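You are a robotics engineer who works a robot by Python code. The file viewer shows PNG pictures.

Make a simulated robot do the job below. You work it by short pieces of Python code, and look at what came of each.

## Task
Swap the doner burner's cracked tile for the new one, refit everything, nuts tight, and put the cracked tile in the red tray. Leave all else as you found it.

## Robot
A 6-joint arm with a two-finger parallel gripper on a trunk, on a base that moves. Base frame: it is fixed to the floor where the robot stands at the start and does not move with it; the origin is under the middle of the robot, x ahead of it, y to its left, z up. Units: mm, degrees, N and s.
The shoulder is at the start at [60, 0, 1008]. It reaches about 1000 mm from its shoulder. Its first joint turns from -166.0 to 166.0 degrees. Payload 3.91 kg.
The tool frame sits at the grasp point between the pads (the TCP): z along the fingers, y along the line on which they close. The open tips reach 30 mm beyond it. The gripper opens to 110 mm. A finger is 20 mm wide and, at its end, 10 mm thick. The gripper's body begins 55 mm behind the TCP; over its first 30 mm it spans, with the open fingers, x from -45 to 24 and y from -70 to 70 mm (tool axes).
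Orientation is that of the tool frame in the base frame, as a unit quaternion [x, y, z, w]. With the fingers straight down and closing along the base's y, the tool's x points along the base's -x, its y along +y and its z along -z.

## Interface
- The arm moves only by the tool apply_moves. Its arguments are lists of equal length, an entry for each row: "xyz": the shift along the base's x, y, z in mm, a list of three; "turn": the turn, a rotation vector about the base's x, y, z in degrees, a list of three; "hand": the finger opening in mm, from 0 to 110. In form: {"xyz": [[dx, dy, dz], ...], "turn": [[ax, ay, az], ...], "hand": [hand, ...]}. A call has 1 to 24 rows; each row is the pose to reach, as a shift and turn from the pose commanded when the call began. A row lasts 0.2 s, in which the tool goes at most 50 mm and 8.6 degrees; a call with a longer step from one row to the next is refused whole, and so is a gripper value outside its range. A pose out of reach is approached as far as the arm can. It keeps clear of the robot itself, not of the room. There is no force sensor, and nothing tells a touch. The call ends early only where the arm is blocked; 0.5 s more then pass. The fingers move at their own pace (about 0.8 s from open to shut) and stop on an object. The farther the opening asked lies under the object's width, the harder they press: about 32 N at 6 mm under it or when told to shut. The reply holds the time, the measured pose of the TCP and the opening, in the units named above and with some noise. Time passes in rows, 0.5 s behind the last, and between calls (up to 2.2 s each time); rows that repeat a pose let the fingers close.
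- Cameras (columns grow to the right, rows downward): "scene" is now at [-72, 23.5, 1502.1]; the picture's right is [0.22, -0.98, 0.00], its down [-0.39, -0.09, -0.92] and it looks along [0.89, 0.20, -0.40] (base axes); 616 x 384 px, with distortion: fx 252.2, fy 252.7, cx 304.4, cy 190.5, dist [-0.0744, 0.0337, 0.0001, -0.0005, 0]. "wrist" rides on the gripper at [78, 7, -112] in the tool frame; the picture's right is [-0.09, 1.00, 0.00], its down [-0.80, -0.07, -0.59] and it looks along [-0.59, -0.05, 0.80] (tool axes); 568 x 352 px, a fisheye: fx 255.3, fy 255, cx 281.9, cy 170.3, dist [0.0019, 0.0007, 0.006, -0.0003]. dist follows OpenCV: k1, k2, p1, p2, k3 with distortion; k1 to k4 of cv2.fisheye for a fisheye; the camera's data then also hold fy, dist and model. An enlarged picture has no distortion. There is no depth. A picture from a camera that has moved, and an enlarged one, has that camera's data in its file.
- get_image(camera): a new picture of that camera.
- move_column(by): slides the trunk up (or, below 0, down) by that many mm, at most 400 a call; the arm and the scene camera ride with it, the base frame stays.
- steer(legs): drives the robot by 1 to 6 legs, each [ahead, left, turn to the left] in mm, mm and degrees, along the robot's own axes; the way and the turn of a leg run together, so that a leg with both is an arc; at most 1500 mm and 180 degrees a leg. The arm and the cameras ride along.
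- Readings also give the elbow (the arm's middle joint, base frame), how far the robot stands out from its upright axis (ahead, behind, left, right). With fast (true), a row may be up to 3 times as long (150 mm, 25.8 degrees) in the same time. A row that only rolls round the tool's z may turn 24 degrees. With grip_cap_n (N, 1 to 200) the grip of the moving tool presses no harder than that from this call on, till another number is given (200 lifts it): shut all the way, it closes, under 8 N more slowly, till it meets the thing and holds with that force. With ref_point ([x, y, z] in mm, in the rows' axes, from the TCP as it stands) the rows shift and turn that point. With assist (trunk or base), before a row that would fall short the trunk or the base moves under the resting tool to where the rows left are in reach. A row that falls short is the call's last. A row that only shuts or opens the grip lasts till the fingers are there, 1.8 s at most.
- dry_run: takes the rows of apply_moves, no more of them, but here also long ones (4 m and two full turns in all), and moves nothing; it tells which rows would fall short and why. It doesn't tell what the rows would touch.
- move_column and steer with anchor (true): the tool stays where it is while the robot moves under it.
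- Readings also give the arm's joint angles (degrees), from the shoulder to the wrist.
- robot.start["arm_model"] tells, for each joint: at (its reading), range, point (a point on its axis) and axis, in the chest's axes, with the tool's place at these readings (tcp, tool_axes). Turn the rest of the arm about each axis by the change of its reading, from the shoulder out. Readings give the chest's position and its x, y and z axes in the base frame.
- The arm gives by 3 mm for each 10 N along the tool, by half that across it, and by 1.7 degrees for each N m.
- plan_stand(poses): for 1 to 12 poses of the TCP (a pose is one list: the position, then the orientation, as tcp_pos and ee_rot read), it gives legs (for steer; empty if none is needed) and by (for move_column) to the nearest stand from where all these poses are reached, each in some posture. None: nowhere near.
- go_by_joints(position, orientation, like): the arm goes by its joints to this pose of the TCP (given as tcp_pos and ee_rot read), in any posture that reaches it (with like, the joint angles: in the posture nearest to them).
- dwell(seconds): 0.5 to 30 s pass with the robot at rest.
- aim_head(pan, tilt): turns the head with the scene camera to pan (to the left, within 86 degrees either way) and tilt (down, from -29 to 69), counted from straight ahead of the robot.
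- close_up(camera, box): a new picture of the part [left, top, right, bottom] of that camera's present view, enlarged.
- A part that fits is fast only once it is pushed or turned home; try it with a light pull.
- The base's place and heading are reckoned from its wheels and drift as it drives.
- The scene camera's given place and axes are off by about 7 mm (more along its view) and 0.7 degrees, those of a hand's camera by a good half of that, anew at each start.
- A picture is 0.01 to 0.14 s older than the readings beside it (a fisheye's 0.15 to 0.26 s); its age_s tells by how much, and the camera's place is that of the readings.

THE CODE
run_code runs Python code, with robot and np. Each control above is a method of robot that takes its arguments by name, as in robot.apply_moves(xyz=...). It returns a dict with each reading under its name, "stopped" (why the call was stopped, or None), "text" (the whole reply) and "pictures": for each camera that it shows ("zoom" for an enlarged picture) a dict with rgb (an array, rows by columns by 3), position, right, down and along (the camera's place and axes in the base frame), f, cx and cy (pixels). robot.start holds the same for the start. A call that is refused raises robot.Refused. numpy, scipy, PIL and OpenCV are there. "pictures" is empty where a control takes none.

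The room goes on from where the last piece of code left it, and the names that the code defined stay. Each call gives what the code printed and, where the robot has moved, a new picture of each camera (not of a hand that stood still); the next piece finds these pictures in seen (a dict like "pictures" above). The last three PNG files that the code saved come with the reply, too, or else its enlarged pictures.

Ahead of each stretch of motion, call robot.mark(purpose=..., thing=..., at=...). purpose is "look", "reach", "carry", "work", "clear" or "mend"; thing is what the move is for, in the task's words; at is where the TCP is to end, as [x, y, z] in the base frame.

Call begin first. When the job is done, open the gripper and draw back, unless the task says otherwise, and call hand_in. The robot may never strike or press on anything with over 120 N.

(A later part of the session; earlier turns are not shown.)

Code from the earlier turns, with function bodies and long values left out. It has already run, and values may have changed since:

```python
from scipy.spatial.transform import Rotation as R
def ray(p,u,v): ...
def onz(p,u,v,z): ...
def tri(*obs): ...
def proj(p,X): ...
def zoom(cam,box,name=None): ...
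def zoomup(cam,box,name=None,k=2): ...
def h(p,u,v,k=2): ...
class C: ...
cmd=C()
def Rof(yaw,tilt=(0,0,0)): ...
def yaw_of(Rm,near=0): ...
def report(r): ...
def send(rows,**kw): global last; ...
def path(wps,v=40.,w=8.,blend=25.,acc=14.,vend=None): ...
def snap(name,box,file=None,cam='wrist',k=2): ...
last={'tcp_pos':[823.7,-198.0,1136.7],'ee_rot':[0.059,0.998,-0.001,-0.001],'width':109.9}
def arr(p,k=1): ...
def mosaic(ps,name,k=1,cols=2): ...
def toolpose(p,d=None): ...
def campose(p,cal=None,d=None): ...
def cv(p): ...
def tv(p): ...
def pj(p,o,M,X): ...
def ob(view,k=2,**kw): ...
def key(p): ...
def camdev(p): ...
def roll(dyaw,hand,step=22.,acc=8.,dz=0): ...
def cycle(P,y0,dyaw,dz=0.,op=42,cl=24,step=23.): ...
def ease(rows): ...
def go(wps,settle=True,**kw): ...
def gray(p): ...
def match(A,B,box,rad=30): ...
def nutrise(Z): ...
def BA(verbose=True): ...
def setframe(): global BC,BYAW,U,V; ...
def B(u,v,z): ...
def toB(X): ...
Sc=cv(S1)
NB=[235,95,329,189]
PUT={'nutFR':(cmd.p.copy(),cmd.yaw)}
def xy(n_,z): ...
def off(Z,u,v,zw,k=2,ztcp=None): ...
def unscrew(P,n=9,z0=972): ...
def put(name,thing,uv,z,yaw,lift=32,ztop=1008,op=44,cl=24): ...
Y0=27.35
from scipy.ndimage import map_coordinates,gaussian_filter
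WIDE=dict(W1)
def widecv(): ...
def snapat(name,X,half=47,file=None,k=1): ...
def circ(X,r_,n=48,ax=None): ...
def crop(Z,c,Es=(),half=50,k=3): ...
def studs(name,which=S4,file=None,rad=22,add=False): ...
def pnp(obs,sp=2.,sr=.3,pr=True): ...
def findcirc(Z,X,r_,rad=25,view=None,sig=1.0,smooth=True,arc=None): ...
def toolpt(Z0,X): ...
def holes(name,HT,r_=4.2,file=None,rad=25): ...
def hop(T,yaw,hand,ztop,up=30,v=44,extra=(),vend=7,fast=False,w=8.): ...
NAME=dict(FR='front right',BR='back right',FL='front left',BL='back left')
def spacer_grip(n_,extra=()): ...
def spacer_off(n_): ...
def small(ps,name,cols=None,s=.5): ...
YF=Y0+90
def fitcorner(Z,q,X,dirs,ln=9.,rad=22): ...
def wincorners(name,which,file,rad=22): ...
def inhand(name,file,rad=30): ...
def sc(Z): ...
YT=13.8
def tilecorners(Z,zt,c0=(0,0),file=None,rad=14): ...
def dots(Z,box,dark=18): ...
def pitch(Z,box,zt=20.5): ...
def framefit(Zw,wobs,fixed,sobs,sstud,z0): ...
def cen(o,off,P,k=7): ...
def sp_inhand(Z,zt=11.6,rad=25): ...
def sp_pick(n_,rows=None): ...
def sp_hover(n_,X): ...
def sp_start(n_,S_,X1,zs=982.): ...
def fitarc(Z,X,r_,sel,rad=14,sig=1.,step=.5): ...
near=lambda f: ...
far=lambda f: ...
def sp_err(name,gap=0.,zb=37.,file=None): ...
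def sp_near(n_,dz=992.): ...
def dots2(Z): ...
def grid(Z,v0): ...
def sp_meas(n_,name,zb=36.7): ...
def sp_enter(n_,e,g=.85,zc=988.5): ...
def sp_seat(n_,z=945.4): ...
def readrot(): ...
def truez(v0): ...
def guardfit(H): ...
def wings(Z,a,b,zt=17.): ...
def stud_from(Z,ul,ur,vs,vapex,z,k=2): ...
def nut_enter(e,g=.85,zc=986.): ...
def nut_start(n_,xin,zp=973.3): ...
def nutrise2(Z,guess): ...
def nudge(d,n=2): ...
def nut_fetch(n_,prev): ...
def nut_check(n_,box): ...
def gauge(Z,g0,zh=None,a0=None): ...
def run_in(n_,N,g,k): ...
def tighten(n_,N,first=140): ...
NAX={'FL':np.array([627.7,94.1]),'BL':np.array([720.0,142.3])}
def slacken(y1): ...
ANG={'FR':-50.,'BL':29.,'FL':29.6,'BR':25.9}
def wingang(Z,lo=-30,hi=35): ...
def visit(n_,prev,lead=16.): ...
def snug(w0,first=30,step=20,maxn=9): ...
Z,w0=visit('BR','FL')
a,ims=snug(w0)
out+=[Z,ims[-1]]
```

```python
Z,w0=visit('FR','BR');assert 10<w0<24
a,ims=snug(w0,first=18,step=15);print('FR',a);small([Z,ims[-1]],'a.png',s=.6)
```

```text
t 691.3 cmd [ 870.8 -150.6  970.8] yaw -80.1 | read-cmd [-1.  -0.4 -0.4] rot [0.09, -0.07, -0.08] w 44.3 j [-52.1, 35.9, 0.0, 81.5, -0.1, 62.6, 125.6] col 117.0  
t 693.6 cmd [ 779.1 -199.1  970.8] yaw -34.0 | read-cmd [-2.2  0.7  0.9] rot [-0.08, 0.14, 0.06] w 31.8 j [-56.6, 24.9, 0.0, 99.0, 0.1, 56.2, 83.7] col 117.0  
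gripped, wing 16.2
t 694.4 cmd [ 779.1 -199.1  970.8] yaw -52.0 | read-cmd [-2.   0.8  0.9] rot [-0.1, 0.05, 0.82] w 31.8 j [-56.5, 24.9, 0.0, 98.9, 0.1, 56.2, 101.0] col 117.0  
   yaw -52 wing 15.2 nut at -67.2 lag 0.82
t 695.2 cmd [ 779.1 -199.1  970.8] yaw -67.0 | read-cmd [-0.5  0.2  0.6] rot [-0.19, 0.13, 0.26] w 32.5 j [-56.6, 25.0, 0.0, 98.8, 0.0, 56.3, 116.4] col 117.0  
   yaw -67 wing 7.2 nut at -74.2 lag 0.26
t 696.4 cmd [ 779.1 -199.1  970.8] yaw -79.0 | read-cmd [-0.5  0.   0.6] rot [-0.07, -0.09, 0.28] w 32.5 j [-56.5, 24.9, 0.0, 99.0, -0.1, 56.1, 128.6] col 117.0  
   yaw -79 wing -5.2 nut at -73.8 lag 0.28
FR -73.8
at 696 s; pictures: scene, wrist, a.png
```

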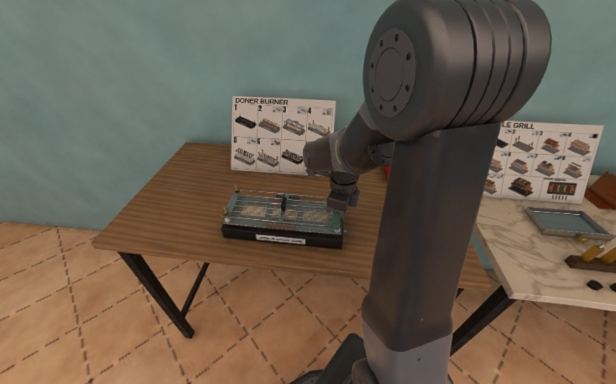

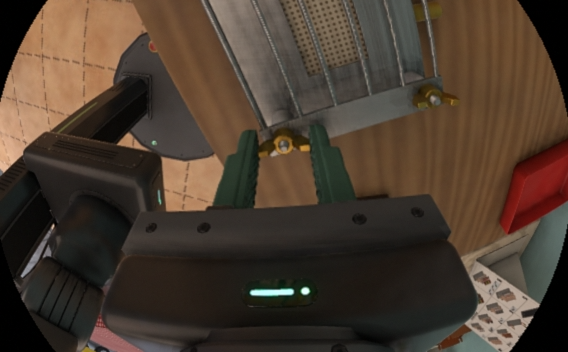

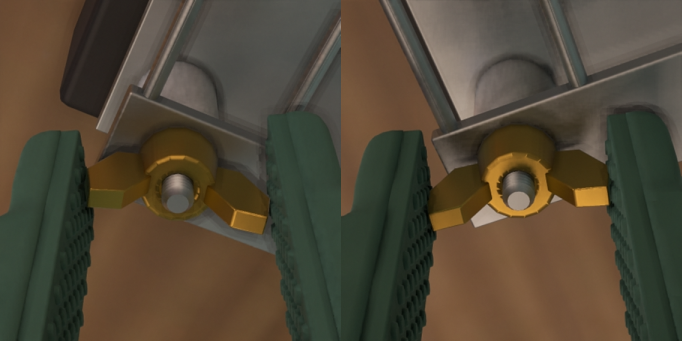

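```python
for uv in[(387,181),(429,182),(415,153),(381,152)]: print(toB(onz(Sc,*uv,878)))
robot.mark(purpose='clear',thing='front right wing nut',at=(cmd.p+[0,0,40]).tolist())
send([(cmd.p,cmd.yaw,44)])
T=PUT['cracked'][0].copy();T[2]=881.2
robot.mark(purpose='reach',thing='cracked tile',at=T.tolist());p=cmd.p.copy()
send(ease(path([(np.r_[p[:2],1010],cmd.yaw,44),(np.r_[T[:2],1005],YT,74),(T,YT,74)],v=42,w=18,acc=13,vend=6,blend=16)),fast=True)
Z=snap('ct2_at',[180,50,390,235]);CT=tilecorners(Z,20.7,rad=10)
Zs=snap('s_all',[215,175,355,255],'b.png',cam='scene',k=2);small([Z],'a.png',s=.6)
```

```text
[ 249.07 -359.22  878.  ]
[ 263.23 -524.6   878.  ]
[ 478.43 -518.8   878.  ]
[ 465.62 -362.85  878.  ]
t 697.3 cmd [ 779.1 -199.1  970.8] yaw -79.0 | read-cmd [ 0.  -2.2 -0.4] rot [-0.16, -0.02, -0.13] w 44.5 j [-56.5, 25.0, 0.0, 99.1, -0.1, 55.9, 129.0] col 117.0  
t 700.8 cmd [ 893.3 -350.2  881.2] yaw 13.8 | read-cmd [-1.3  0.6 -0.3] rot [-0.01, 0.11, -0.02] w 73.2 j [-30.6, 37.6, 0.0, 98.4, 0.1, 44.2, 9.9] col 117.0  
[[42.1, -29.3, 20.7], [45.2, 27.2, 20.7], [-42.8, 27.2, 20.7], [-44.2, -25.1, 20.7]] centre [ 0.08  0.01 20.7 ] ang -1.36
at 701 s; pictures: scene, wrist, b.png, a.png
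```

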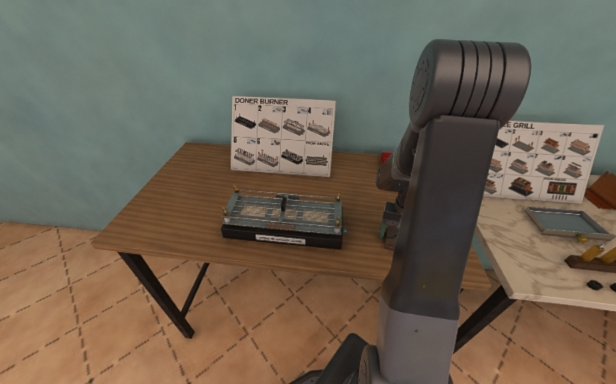

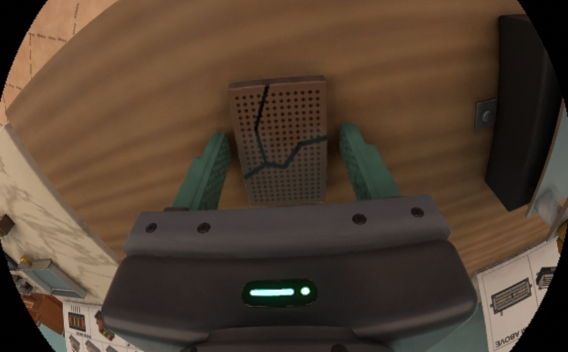

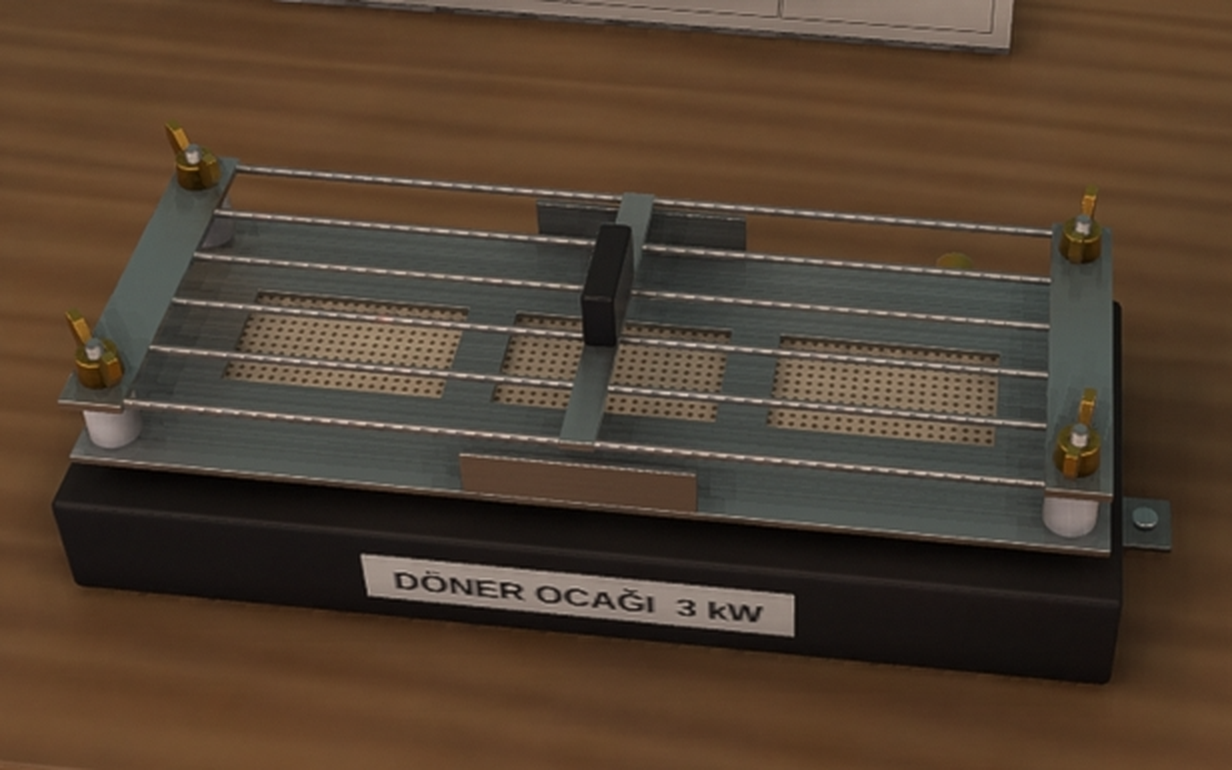

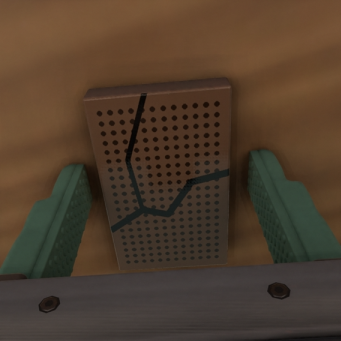

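```python
qd=Rof(Y0).as_quat().tolist()
r=robot.plan_stand(poses=[B(360,-441,z).tolist()+qd for z in(884,960)]);print(r['text'])
for u_ in(320,335,350):
    T=B(u_,-441,884);r=robot.dry_run(xyz=[[0,0,80],(T+[0,0,70]-cmd.p).tolist(),(T-cmd.p).tolist()],turn=[[0,0,0],[0,0,Y0-YT],[0,0,Y0-YT]],hand=[44,44,44]);print(u_,r['text'][:400])
Wf=dict(WIDE);Wf['cmd']=(PUT['frame'][0],YF,np.zeros(3));Wf.pop('d',None);Wf=cv(Wf)
print('tray corner rim',tri((Wf,80,161),(Sc,387,181))[0],toB(tri((Wf,80,161),(Sc,387,181))[0]),'foot',toB(onz(Wf,96,148,848.5)))
Wb=dict(WIDE);Wb['cmd']=(np.r_[NAX['BR'],970.8],-80.1,np.zeros(3));Wb.pop('d',None);Wb=cv(Wb)
for a,b in(((468,181),(387,181)),((461,254),(429,182)),((546,211),(415,153)),((562,153),(381,152))): X,e_=tri((Wb,*a),(Sc,*b));print(toB(X),np.round(e_,1))
```

```text
legs: [[225.0, 150.0, 0.0]]
by: -100.0
320 would fall short: row 2, 3 (row 2: joint 3 at its end (1 is at the shoulder); short by 17.0 mm and 1.0 degrees; no clear posture reaches the last pose from here; it does with the base 100.0 mm ahead and 0.0 to the left; it does with the tool turned by [14.0, -27.0, 0.0] degrees about the base axes; with assist the robot looks for a place from which the rows are in reach)
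335 would fall short: row 2, 3 (row 2: joint 3 at its end (1 is at the shoulder); short by 32.0 mm and 1.0 degrees; no clear posture reaches the last pose from here; it does with the base 100.0 mm ahead and 0.0 to the left; it does with the tool turned by [14.0, -27.0, 0.0] degrees about the base axes; with assist the robot looks for a place from which the rows are in reach)
350 would fall short: row 2, 3 (row 2: joint 3 at its end (1 is at the shoulder); short by 47.0 mm and 2.0 degrees; no clear posture reaches the last pose from here; it does with the base 100.0 mm ahead and 0.0 to the left; it does with the tool turned by [14.0, -27.0, 0.0] degrees about the base axes; with assist the robot looks for a place from which the rows are in reach)
tray corner rim [1163.07 -226.5   864.04] [ 276.46 -366.18  864.04] foot [ 275.72 -365.18  848.5 ]
[ 255.37 -359.61  865.76] [6.6 6.6]
[ 250.61 -518.43  885.12] [1.7 1.7]
[ 467.14 -514.51  884.13] [0.3 0.3]
[ 440.59 -357.34  889.27] [2.8 2.8]
at 701 s; pictures: scene, wrist
```

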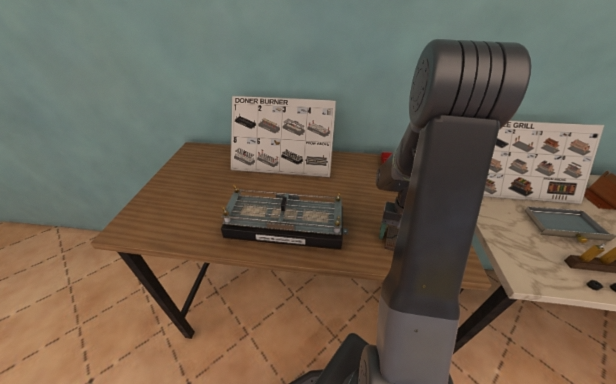

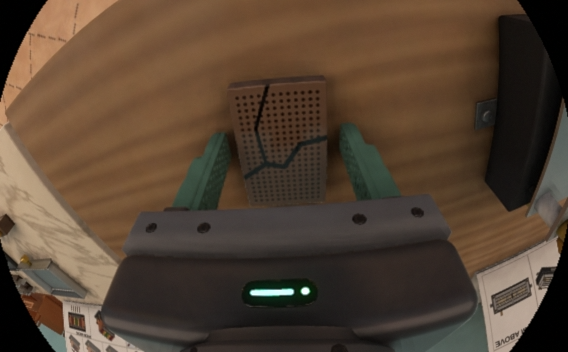

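```python
print(cmd.p,cmd.yaw,cmd.hand)
print({k:v for k,v in last.items() if k not in('text','pictures')})
r=robot.get_image(camera='wrist'); from PIL import Image
Image.fromarray(r['pictures']['wrist']['rgb']).resize((1136,704)).save('w.png')
r=robot.get_image(camera='scene')
Image.fromarray(r['pictures']['scene']['rgb']).resize((1232,768)).save('s.png')
```

```text
[ 893.27 -350.17  881.2 ] 13.8 74.0
{'stopped': None, 'time': 700.8, 'tcp_pos': [892.0, -349.6, 880.9], 'ee_rot': [-0.12, 0.993, 0.0, -0.001], 'width': 73.2, 'joint angles': [-30.6, 37.6, 0.0, 98.4, 0.1, 44.2, 9.9], 'elbow': [669.4, -377.5, 1381.2], "joints allow a turn about the tool's z of": [160.0, -180.0], 'trunk travel left (down, up)': [-423.0, 117.0], 'robot x, y, heading': [398.5, -461.1, -6.6], 'stands out': [519.0, 280.0, 280.0, 280.0], 'chest position': [407.1, -460.6, 1008.3], 'chest axes': [[0.9931, -0.1169, -0.0009], [0.1169, 0.9931, -0.0008], [0.001, 0.0007, 1.0]], 'head pan, tilt': [39.9, 40.0]}
at 701 s; pictures: w.png, s.png
```

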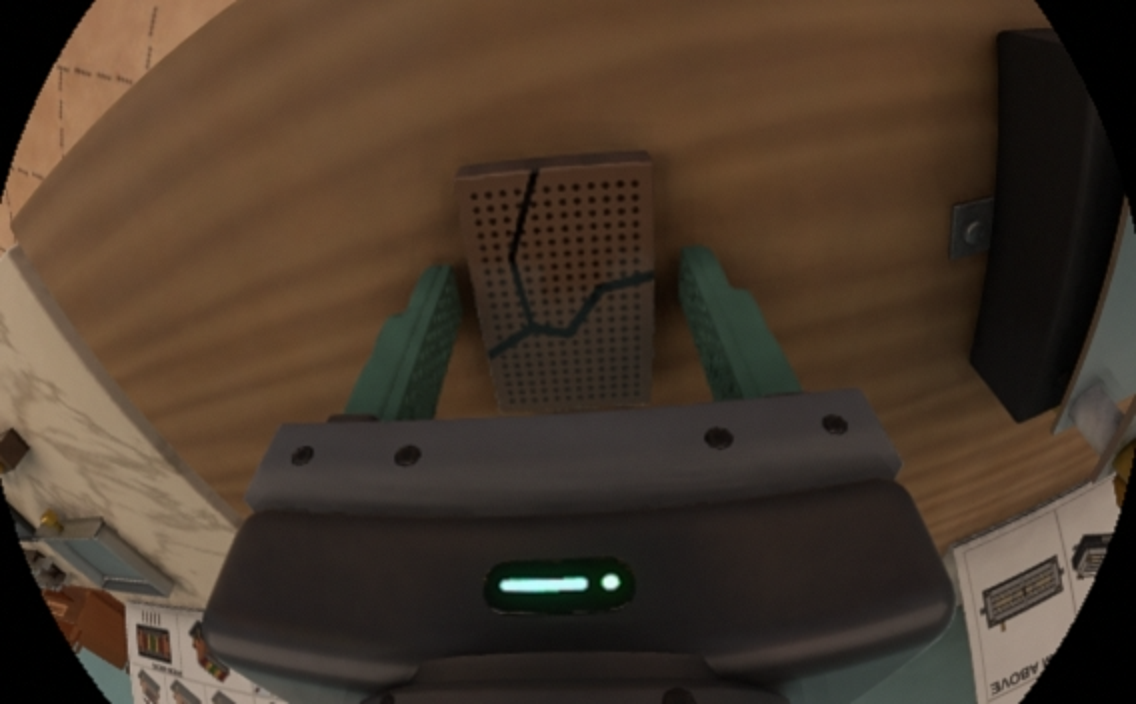

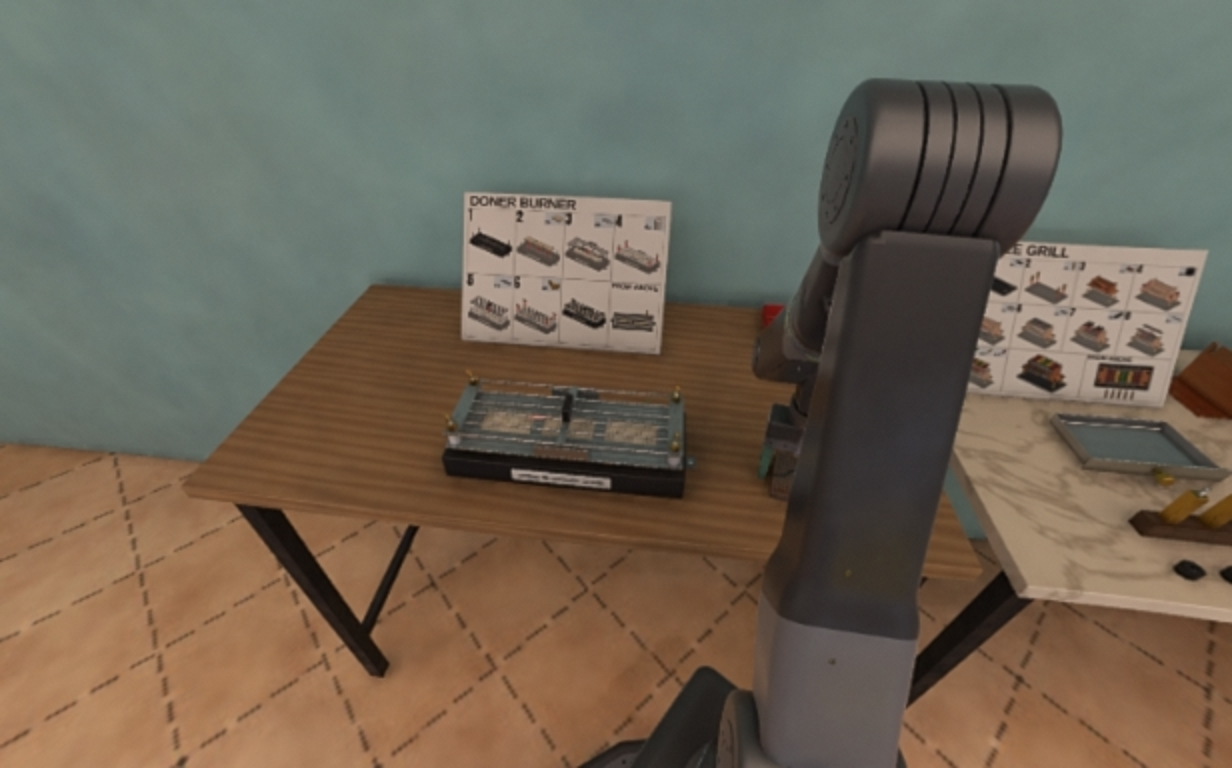

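```python
robot.mark(purpose='reach',thing='cracked tile',at=cmd.p.tolist())
send([(cmd.p.copy(),cmd.yaw,44.)],grip_cap_n=20)
print('width',last['width'])
if not 51<last['width']<59: raise RuntimeError('unexpected width')
print(toB(cmd.p))
T1=B(130,-415,965)
print(T1)
robot.mark(purpose='carry',thing='cracked tile to the red tray',at=B(355,-440,885).tolist())
p=cmd.p.copy()
go([(np.r_[p[:2],935],cmd.yaw,44.),(T1,Y0,44.)],v=40,acc=9,vend=10,blend=30)
print(last['width'])
```

```text
t 702.3 cmd [ 893.3 -350.2  881.2] yaw 13.8 | read-cmd [-2.1  0.2  0.4] rot [-0.01, 0.11, 0.09] w 55.3 j [-30.7, 37.5, 0.0, 98.4, 0.0, 44.3, 10.0] col 117.0  
width 55.3
[ -20.  -352.   881.2]
[1055.44 -337.18  965.  ]
t 704.7 cmd [1055.4 -337.2  965. ] yaw 27.4 | read-cmd [-0.8  1.  -0.8] rot [-0.39, 0.14, -0.39] w 55.1 j [-25.6, 46.6, 0.0, 63.3, -0.2, 70.2, -8.1] col 117.0  
55.1
at 705 s; pictures: scene, wrist
```

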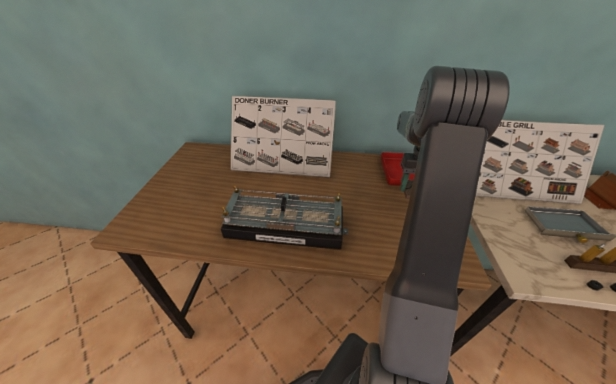

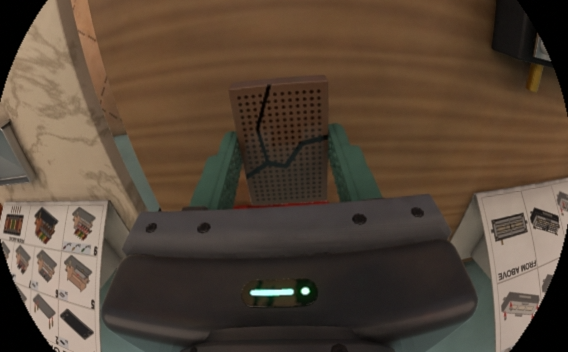

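```python
pre=dict(last)
r=robot.steer(legs=[[110,0,0]])
print(r['text'])
last=r
print(toB(np.array(r['tcp_pos'])))
```

```text
time: 706.2
tcp_pos: [1163.1, -349.5, 964.6]
ee_rot: [-0.238, 0.971, 0.0, -0.001]
width: 55.1
joint angles: [-25.5, 46.6, 0.0, 63.3, 0.0, 70.0, -8.7]
elbow: [834.9, -392.5, 1341.7]
trunk travel left (down, up): [-423.0, 117.0]
robot x, y, heading: [512.1, -476.0, -6.8]
stands out: [682.0, 280.0, 310.0, 280.0]
chest position: [514.0, -473.3, 1007.5]
chest axes: [[0.9932, -0.1167, -0.0017], [0.1167, 0.9932, -0.0009], [0.0018, 0.0007, 1.0]]
head pan, tilt: [39.9, 40.0]
[ 219.95 -475.43  964.6 ]
at 706 s; pictures: scene, wrist
```

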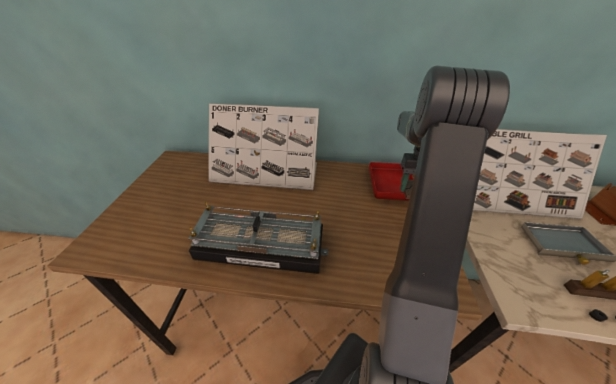

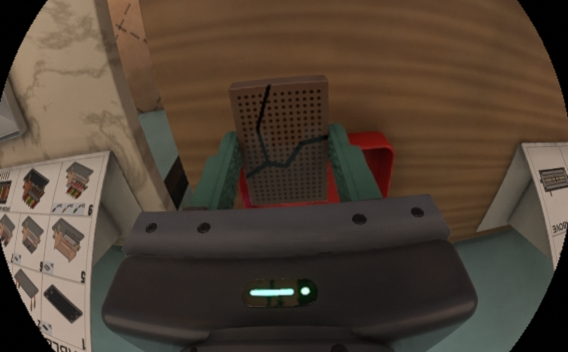

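```python
cmd.p=np.array([1163.6,-350.0,965.0]); cmd.yaw=Y0
print(WIDE)
a=snap('tray1',[180,60,430,260],'t1.png',k=2)
A=cv(a)
im=Image.open('t1.png'); print(im.size, a['rgb'].shape)
s=snap('trayS',[350,140,440,210],'t2.png',cam='scene',k=2)
for u in (340,355,370):
    T=B(u,-440,884.5)
    d=robot.dry_run(xyz=[(B(u,-440,950)-cmd.p).tolist(),(T-cmd.p).tolist()],turn=[[0,0,0]]*2,hand=[44,44])
    print(u,d['text'])
```

```text
{'position': array([ 746.6, -181.4, 1246. ]), 'right': array([ 0.2 ,  0.98, -0.  ]), 'down': array([ 0.79, -0.16,  0.59]), 'along': array([ 0.58, -0.12, -0.81]), 'f': 255.3, 'cx': 281.9, 'cy': 170.3, 'fy': 255.0, 'dist': array([ 0.  ,  0.  ,  0.01, -0.  ]), 'model': 'fisheye', 'age_s': 0.182, 'rgb': array([[[0, 1, 1],
        [1, 1, 2],
        [0, 0, 0],
        ...,
        [1, 0, 0],
        [0, 0, 0],
        [0, 0, 0]],

       [[0, 1, 1],
        [0, 0, 0],
        [0, 0, 0],
        ...,
        [0, 0, 0],
        [0, 0, 0],
        [1, 0, 0]],

       [[0, 0, 0],
        [0, 0, 0],
        [0, 0, 0],
        ...,
        [0, 0, 0],
        [0, 0, 0],
        [0, 0, 0]],

       ...,

       [[0, 1, 0],
        [0, 0, 0],
        [0, 0, 0],
        ...,
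        [0, 0, 1],
        [0, 0, 1],
        [0, 0, 1]],

       [[0, 0, 1],
        [0, 0, 0],
        [1, 1, 1],
        ...,
        [0, 1, 1],
        [0, 0, 1],
        [0, 0, 1]],

       [[0, 0, 2],
        [1, 0, 2],
        [0, 0, 0],
        ...,
        [1, 1, 1],
        [0, 1, 1],
        [0, 1, 2]]], shape=(352, 568, 3), dtype=uint8), 'cam': 'wrist'}
(1136, 1136) (568, 568, 3)
340 every row is in reach
355 every row is in reach
370 every row is in reach
at 706 s; pictures: scene, wrist, t1.png, t2.png
```

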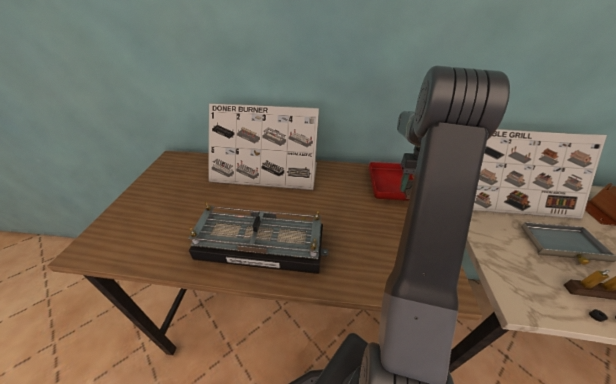

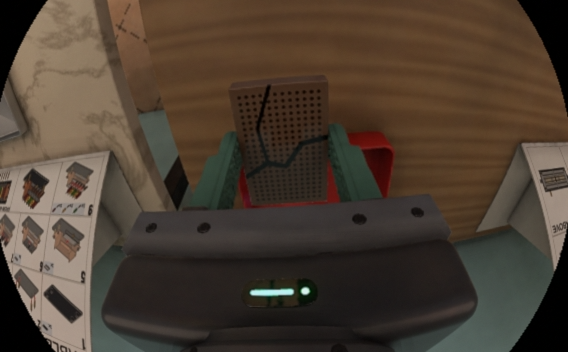

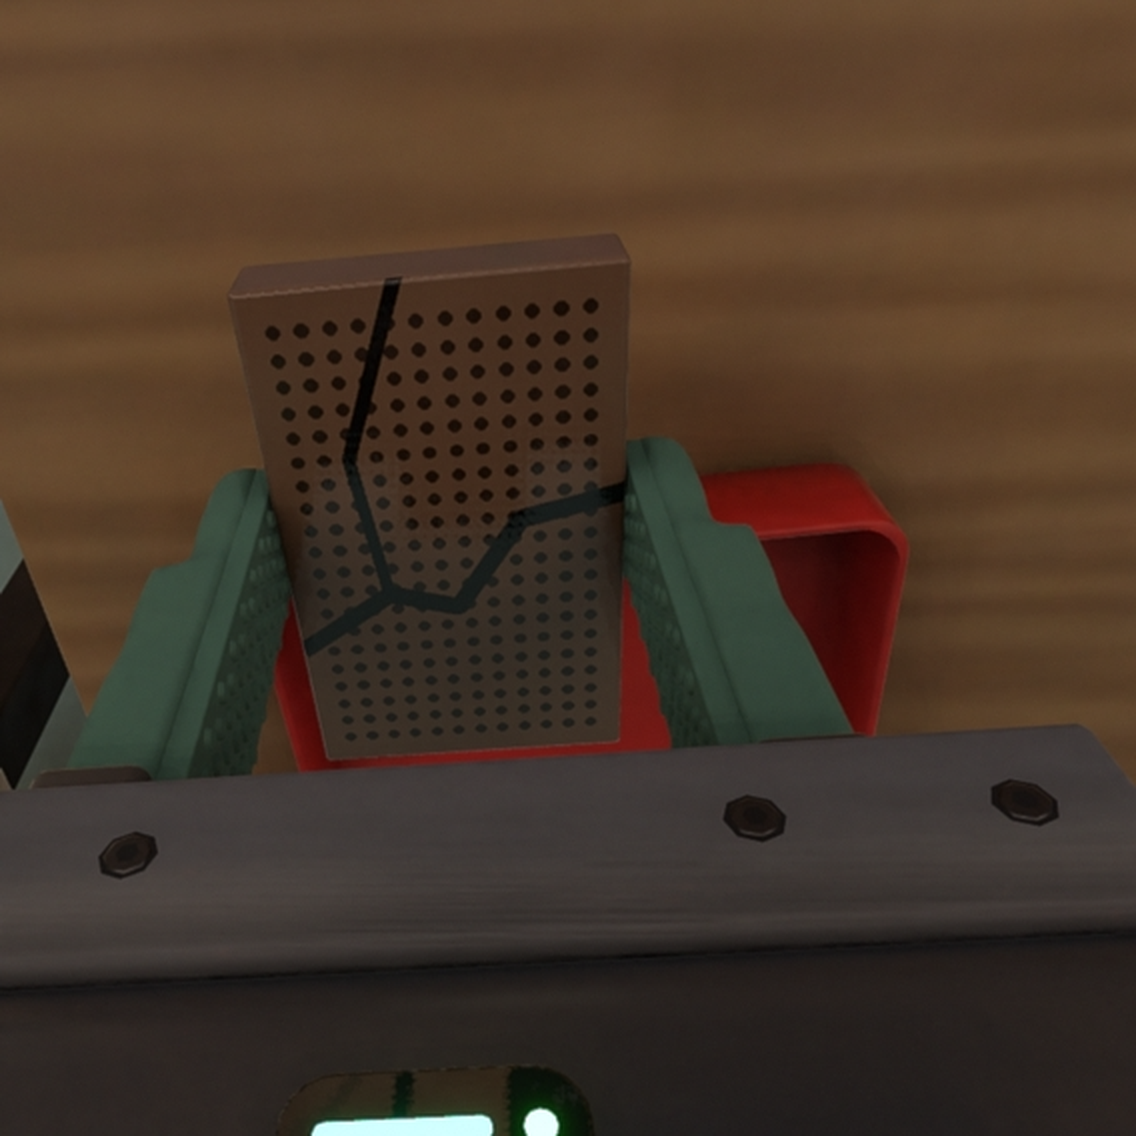

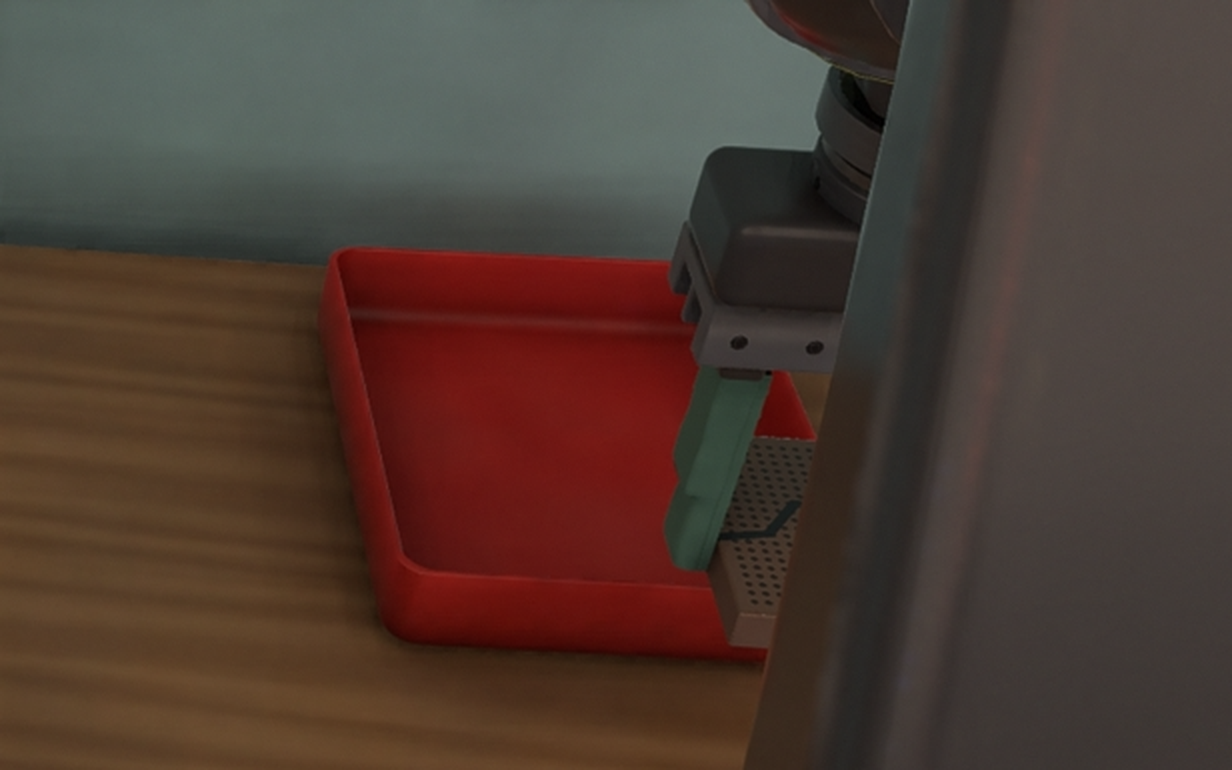

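```python
A=cv(a); S=cv(s)
def px(x,y): return ((x+.5)/2-.5,(y+.5)/2-.5)
for z in (880,888,895):
    print('z',z)
    for n,q in dict(rimfront=(800,527),rimleft1=(905,560),rimleft2=(878,730),rimright=(275,680),rimright2=(298,768)).items(): print('  W',n,toB(onz(A,*px(*q),z)).round(1))
    for n,q in dict(rimfront=(550,577),rimleft=(380,470),rimback=(500,253),rimright=(800,400)).items(): print('  S',n,toB(onz(S,*px(*q),z)).round(1))
print('foot W',toB(onz(A,*px(770,467),850)).round(1),'S',toB(onz(S,*px(550,650),850)).round(1), 'back floor',toB(onz(S,*px(500,328),852)).round(1))
```

```text
z 880
  W rimfront [ 263.9 -396.2  880. ]
  W rimleft1 [ 275.6 -369.5  880. ]
  W rimleft2 [ 331.9 -366.4  880. ]
  W rimright [ 299.7 -529.5  880. ]
  W rimright2 [ 332.5 -529.1  880. ]
  S rimfront [ 268.4 -419.9  880. ]
  S rimleft [ 321.1 -368.8  880. ]
  S rimback [ 467.7 -429.4  880. ]
  S rimright [ 382.  -525.7  880. ]
z 888
  W rimfront [ 258.9 -399.1  888. ]
  W rimleft1 [ 270.1 -373.5  888. ]
  W rimleft2 [ 324.2 -370.5  888. ]
  W rimright [ 293.2 -527.2  888. ]
  W rimright2 [ 324.7 -526.8  888. ]
  S rimfront [ 258.5 -416.7  888. ]
  S rimleft [ 310.5 -366.3  888. ]
  S rimback [ 455.1 -426.1  888. ]
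  S rimright [ 370.6 -521.1  888. ]
z 895
  W rimfront [ 254.5 -401.7  895. ]
  W rimleft1 [ 265.3 -377.   895. ]
  W rimleft2 [ 317.4 -374.1  895. ]
  W rimright [ 287.6 -525.1  895. ]
  W rimright2 [ 318.  -524.7  895. ]
  S rimfront [ 249.9 -413.9  895. ]
  S rimleft [ 301.2 -364.1  895. ]
  S rimback [ 444.1 -423.2  895. ]
  S rimright [ 360.6 -517.   895. ]
foot W [ 263.6 -395.3  850. ] S [ 265.9 -426.1  850. ] back floor [ 457.  -433.9  852. ]
at 706 s; pictures: none, as the robot has not moved
```

```python
T=B(348,-448,884.5)
robot.mark(purpose='carry',thing='cracked tile into the red tray',at=T.tolist())
go([(B(348,-448,950),Y0,44.),(T,Y0,44.)],v=36,acc=10,vend=4,blend=30)
print(toB(np.array(last['tcp_pos'])),last['width'])
a=snap('tray2',[150,30,430,260],'t1.png',k=2)
s=snap('trayS2',[350,140,440,210],'t2.png',cam='scene',k=2)
```

```text
t 708.6 cmd [1264.2 -266.3  884.5] yaw 27.4 | read-cmd [-0.1  0.7  0.4] rot [-0.17, 0.2, 0.19] w 55.1 j [-29.2, 67.6, 0.0, 34.9, -0.1, 77.5, -5.0] col 117.0  
[ 348.21 -447.34  884.9 ] 55.1
at 709 s; pictures: scene, wrist, t1.png, t2.png
```

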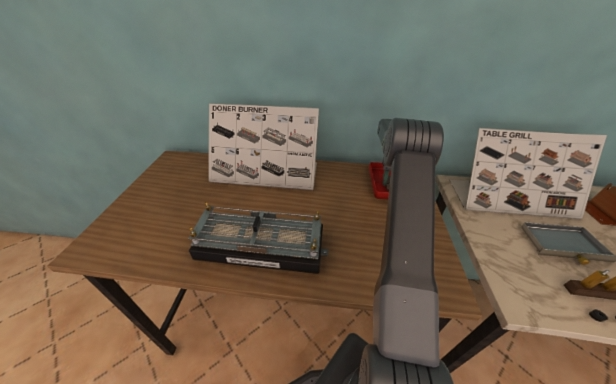

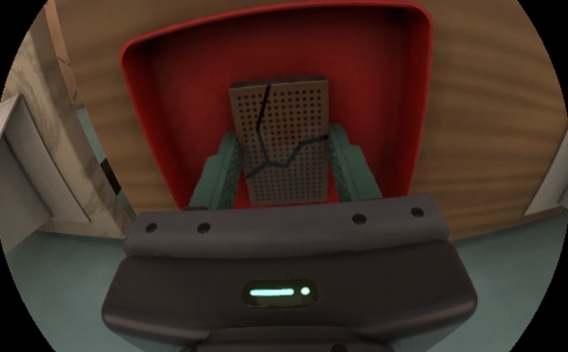

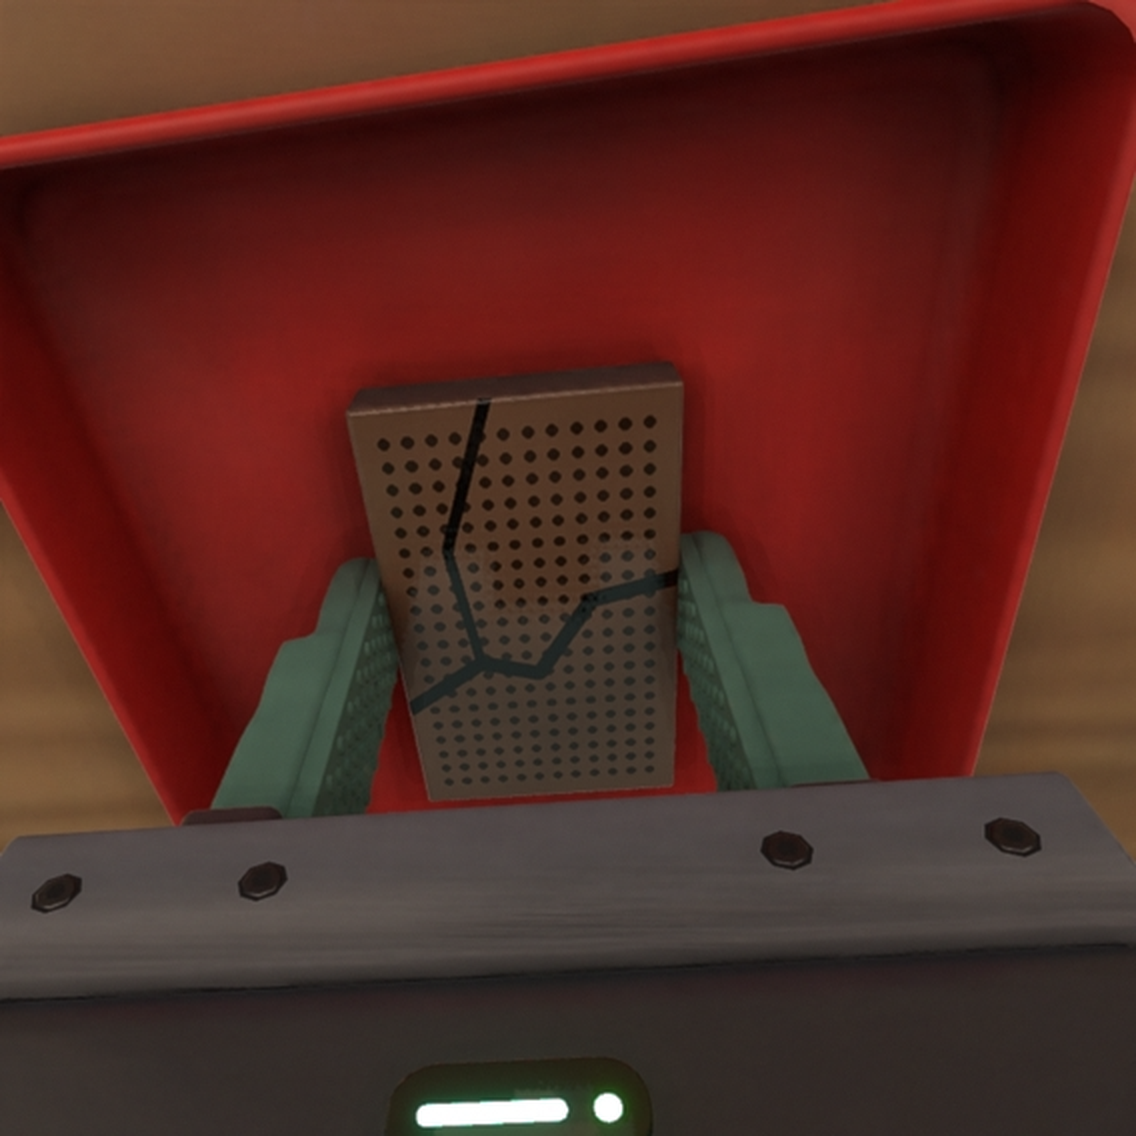

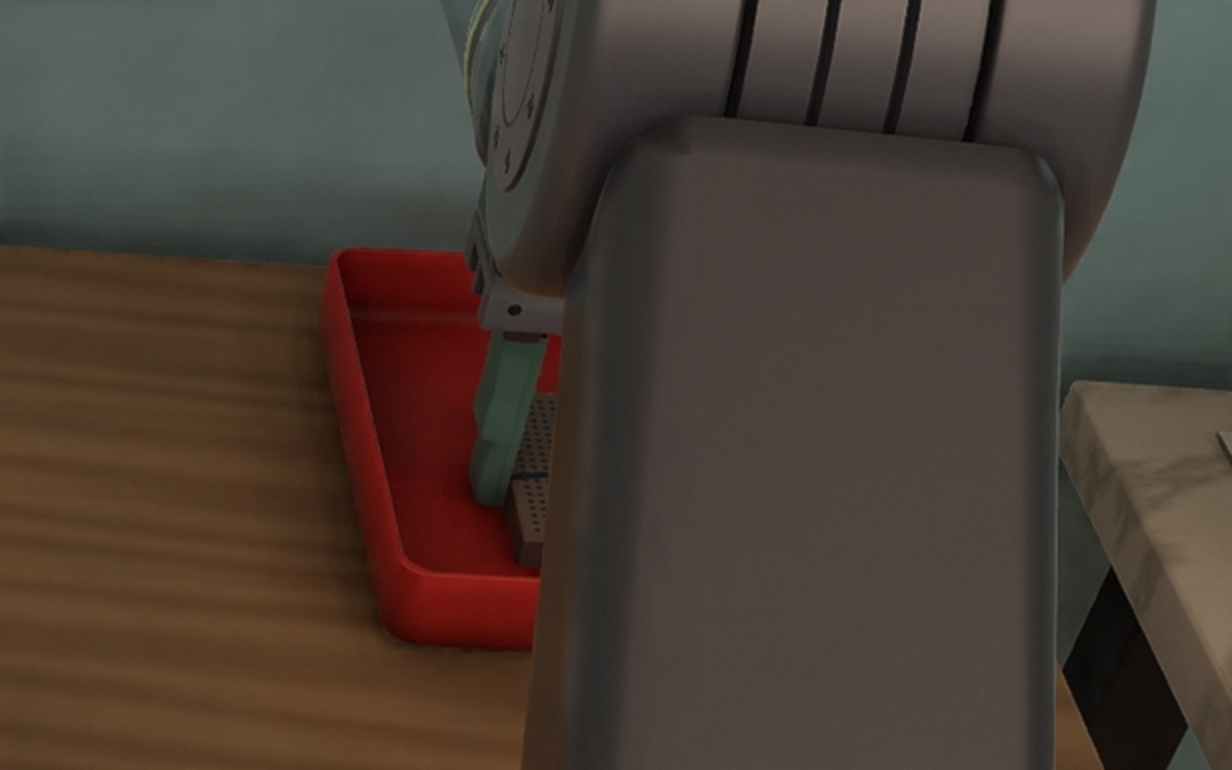

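```python
E=B(90,-540,1040)
robot.mark(purpose='clear',thing='cracked tile',at=E.tolist())
send([(cmd.p.copy(),cmd.yaw,76.)])
print(last['width'])
if last['width']<68: raise RuntimeError('not open')
p=cmd.p.copy()
go([(np.r_[p[:2],965],Y0,76.),(E,Y0-15,90.)],v=44,acc=10,vend=10,blend=35)
s=snap('trayS3',[350,140,440,210],'t2.png',cam='scene',k=2)
s=snap('burnS3',[180,190,340,290],'t3.png',cam='scene',k=2)
```

```text
t 709.4 cmd [1264.2 -266.3  884.5] yaw 27.4 | read-cmd [-0.   0.3 -0.9] rot [-0.05, 0.22, 0.19] w 76.2 j [-29.2, 67.8, 0.0, 34.8, 0.0, 77.5, -5.0] col 117.0  
76.2
t 713.3 cmd [1077.4 -466.6 1040. ] yaw 12.4 | read-cmd [-1.6  2.1 -0.4] rot [-0.01, 0.11, 0.17] w 89.4 j [-16.1, 30.0, 0.0, 78.3, -0.1, 71.7, -3.1] col 117.0
at 713 s; pictures: scene, wrist, t2.png, t3.png
```

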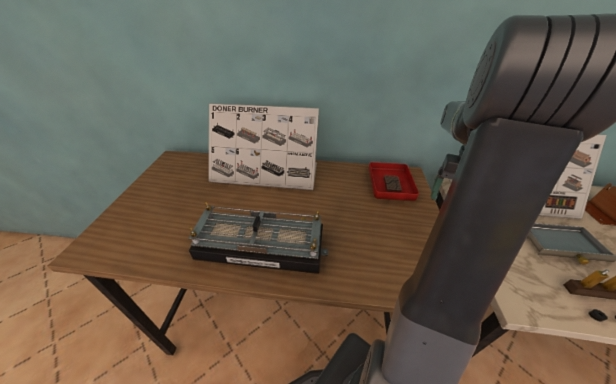

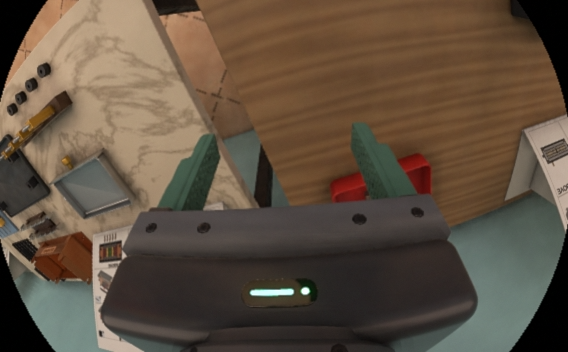

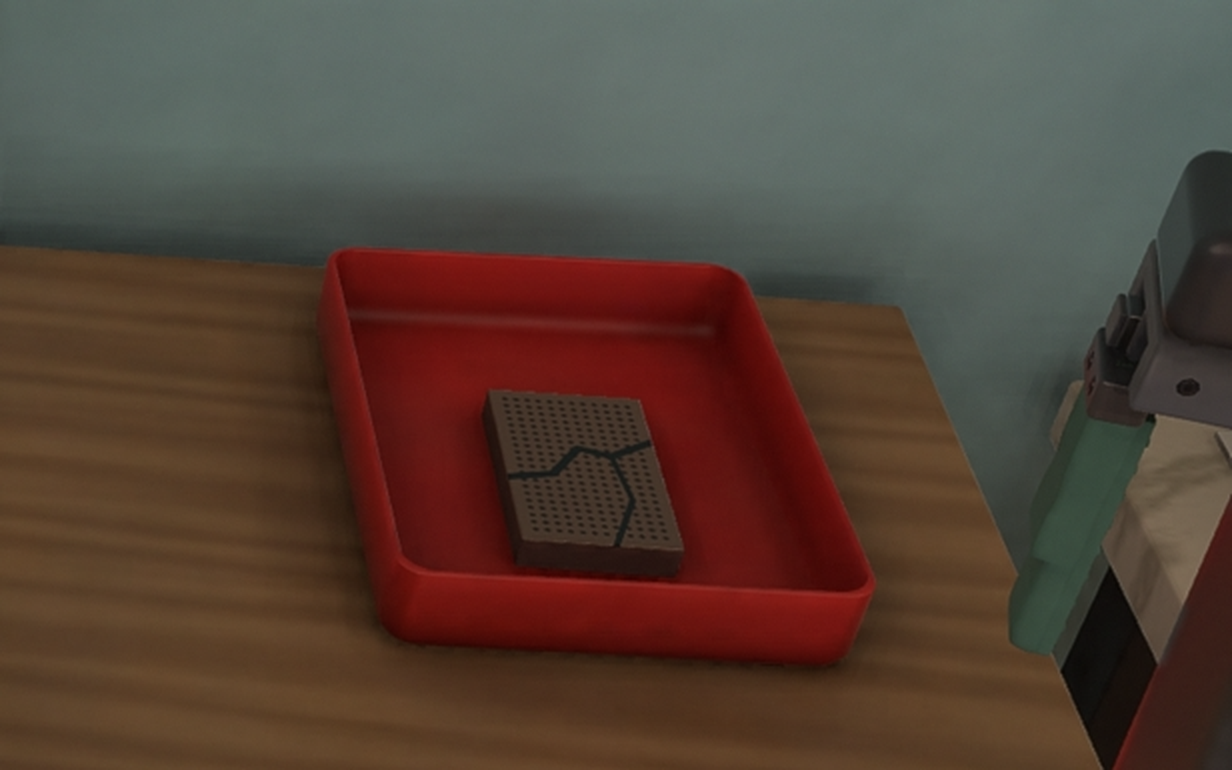

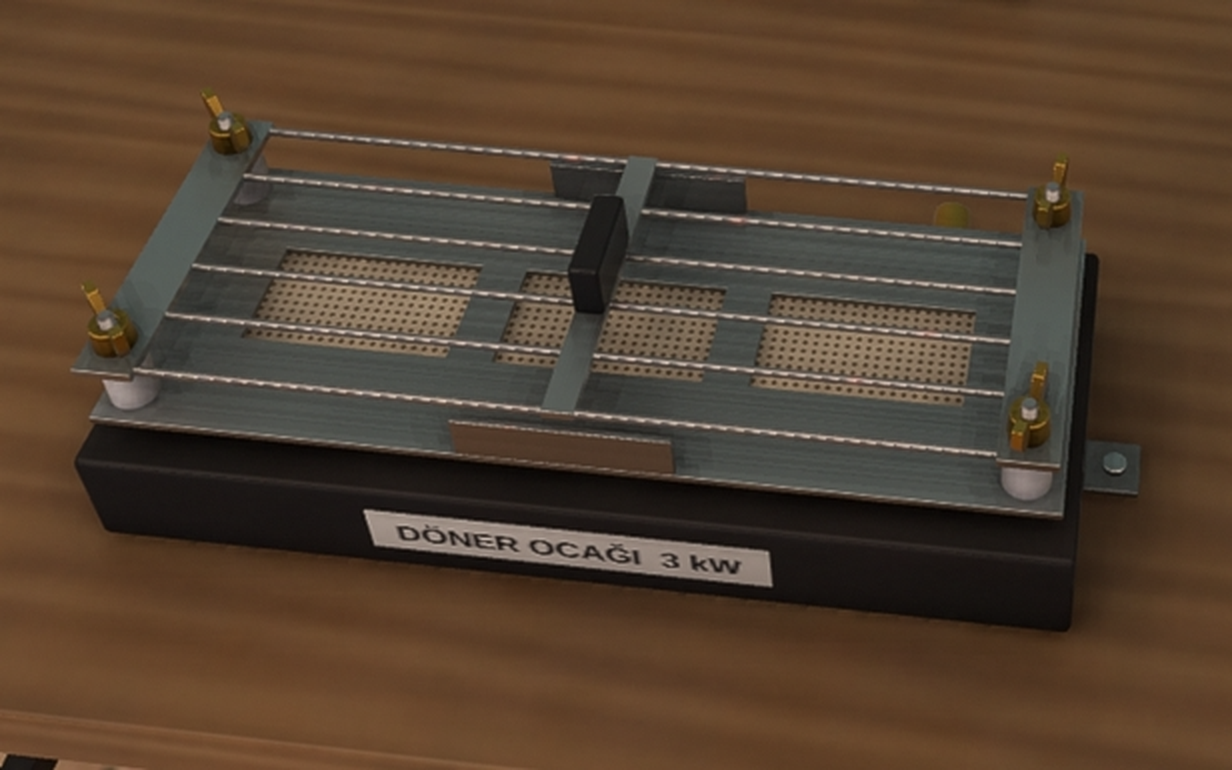

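```python
s=snap('cardF',[203,100,325,192],'t1.png',cam='scene',k=2)
s=snap('lF',[180,198,260,258],'t2.png',cam='scene',k=2)
s=snap('rF',[262,204,342,268],'t3.png',cam='scene',k=2)
```

```text
at 713 s; pictures: t1.png, t2.png, t3.png
```

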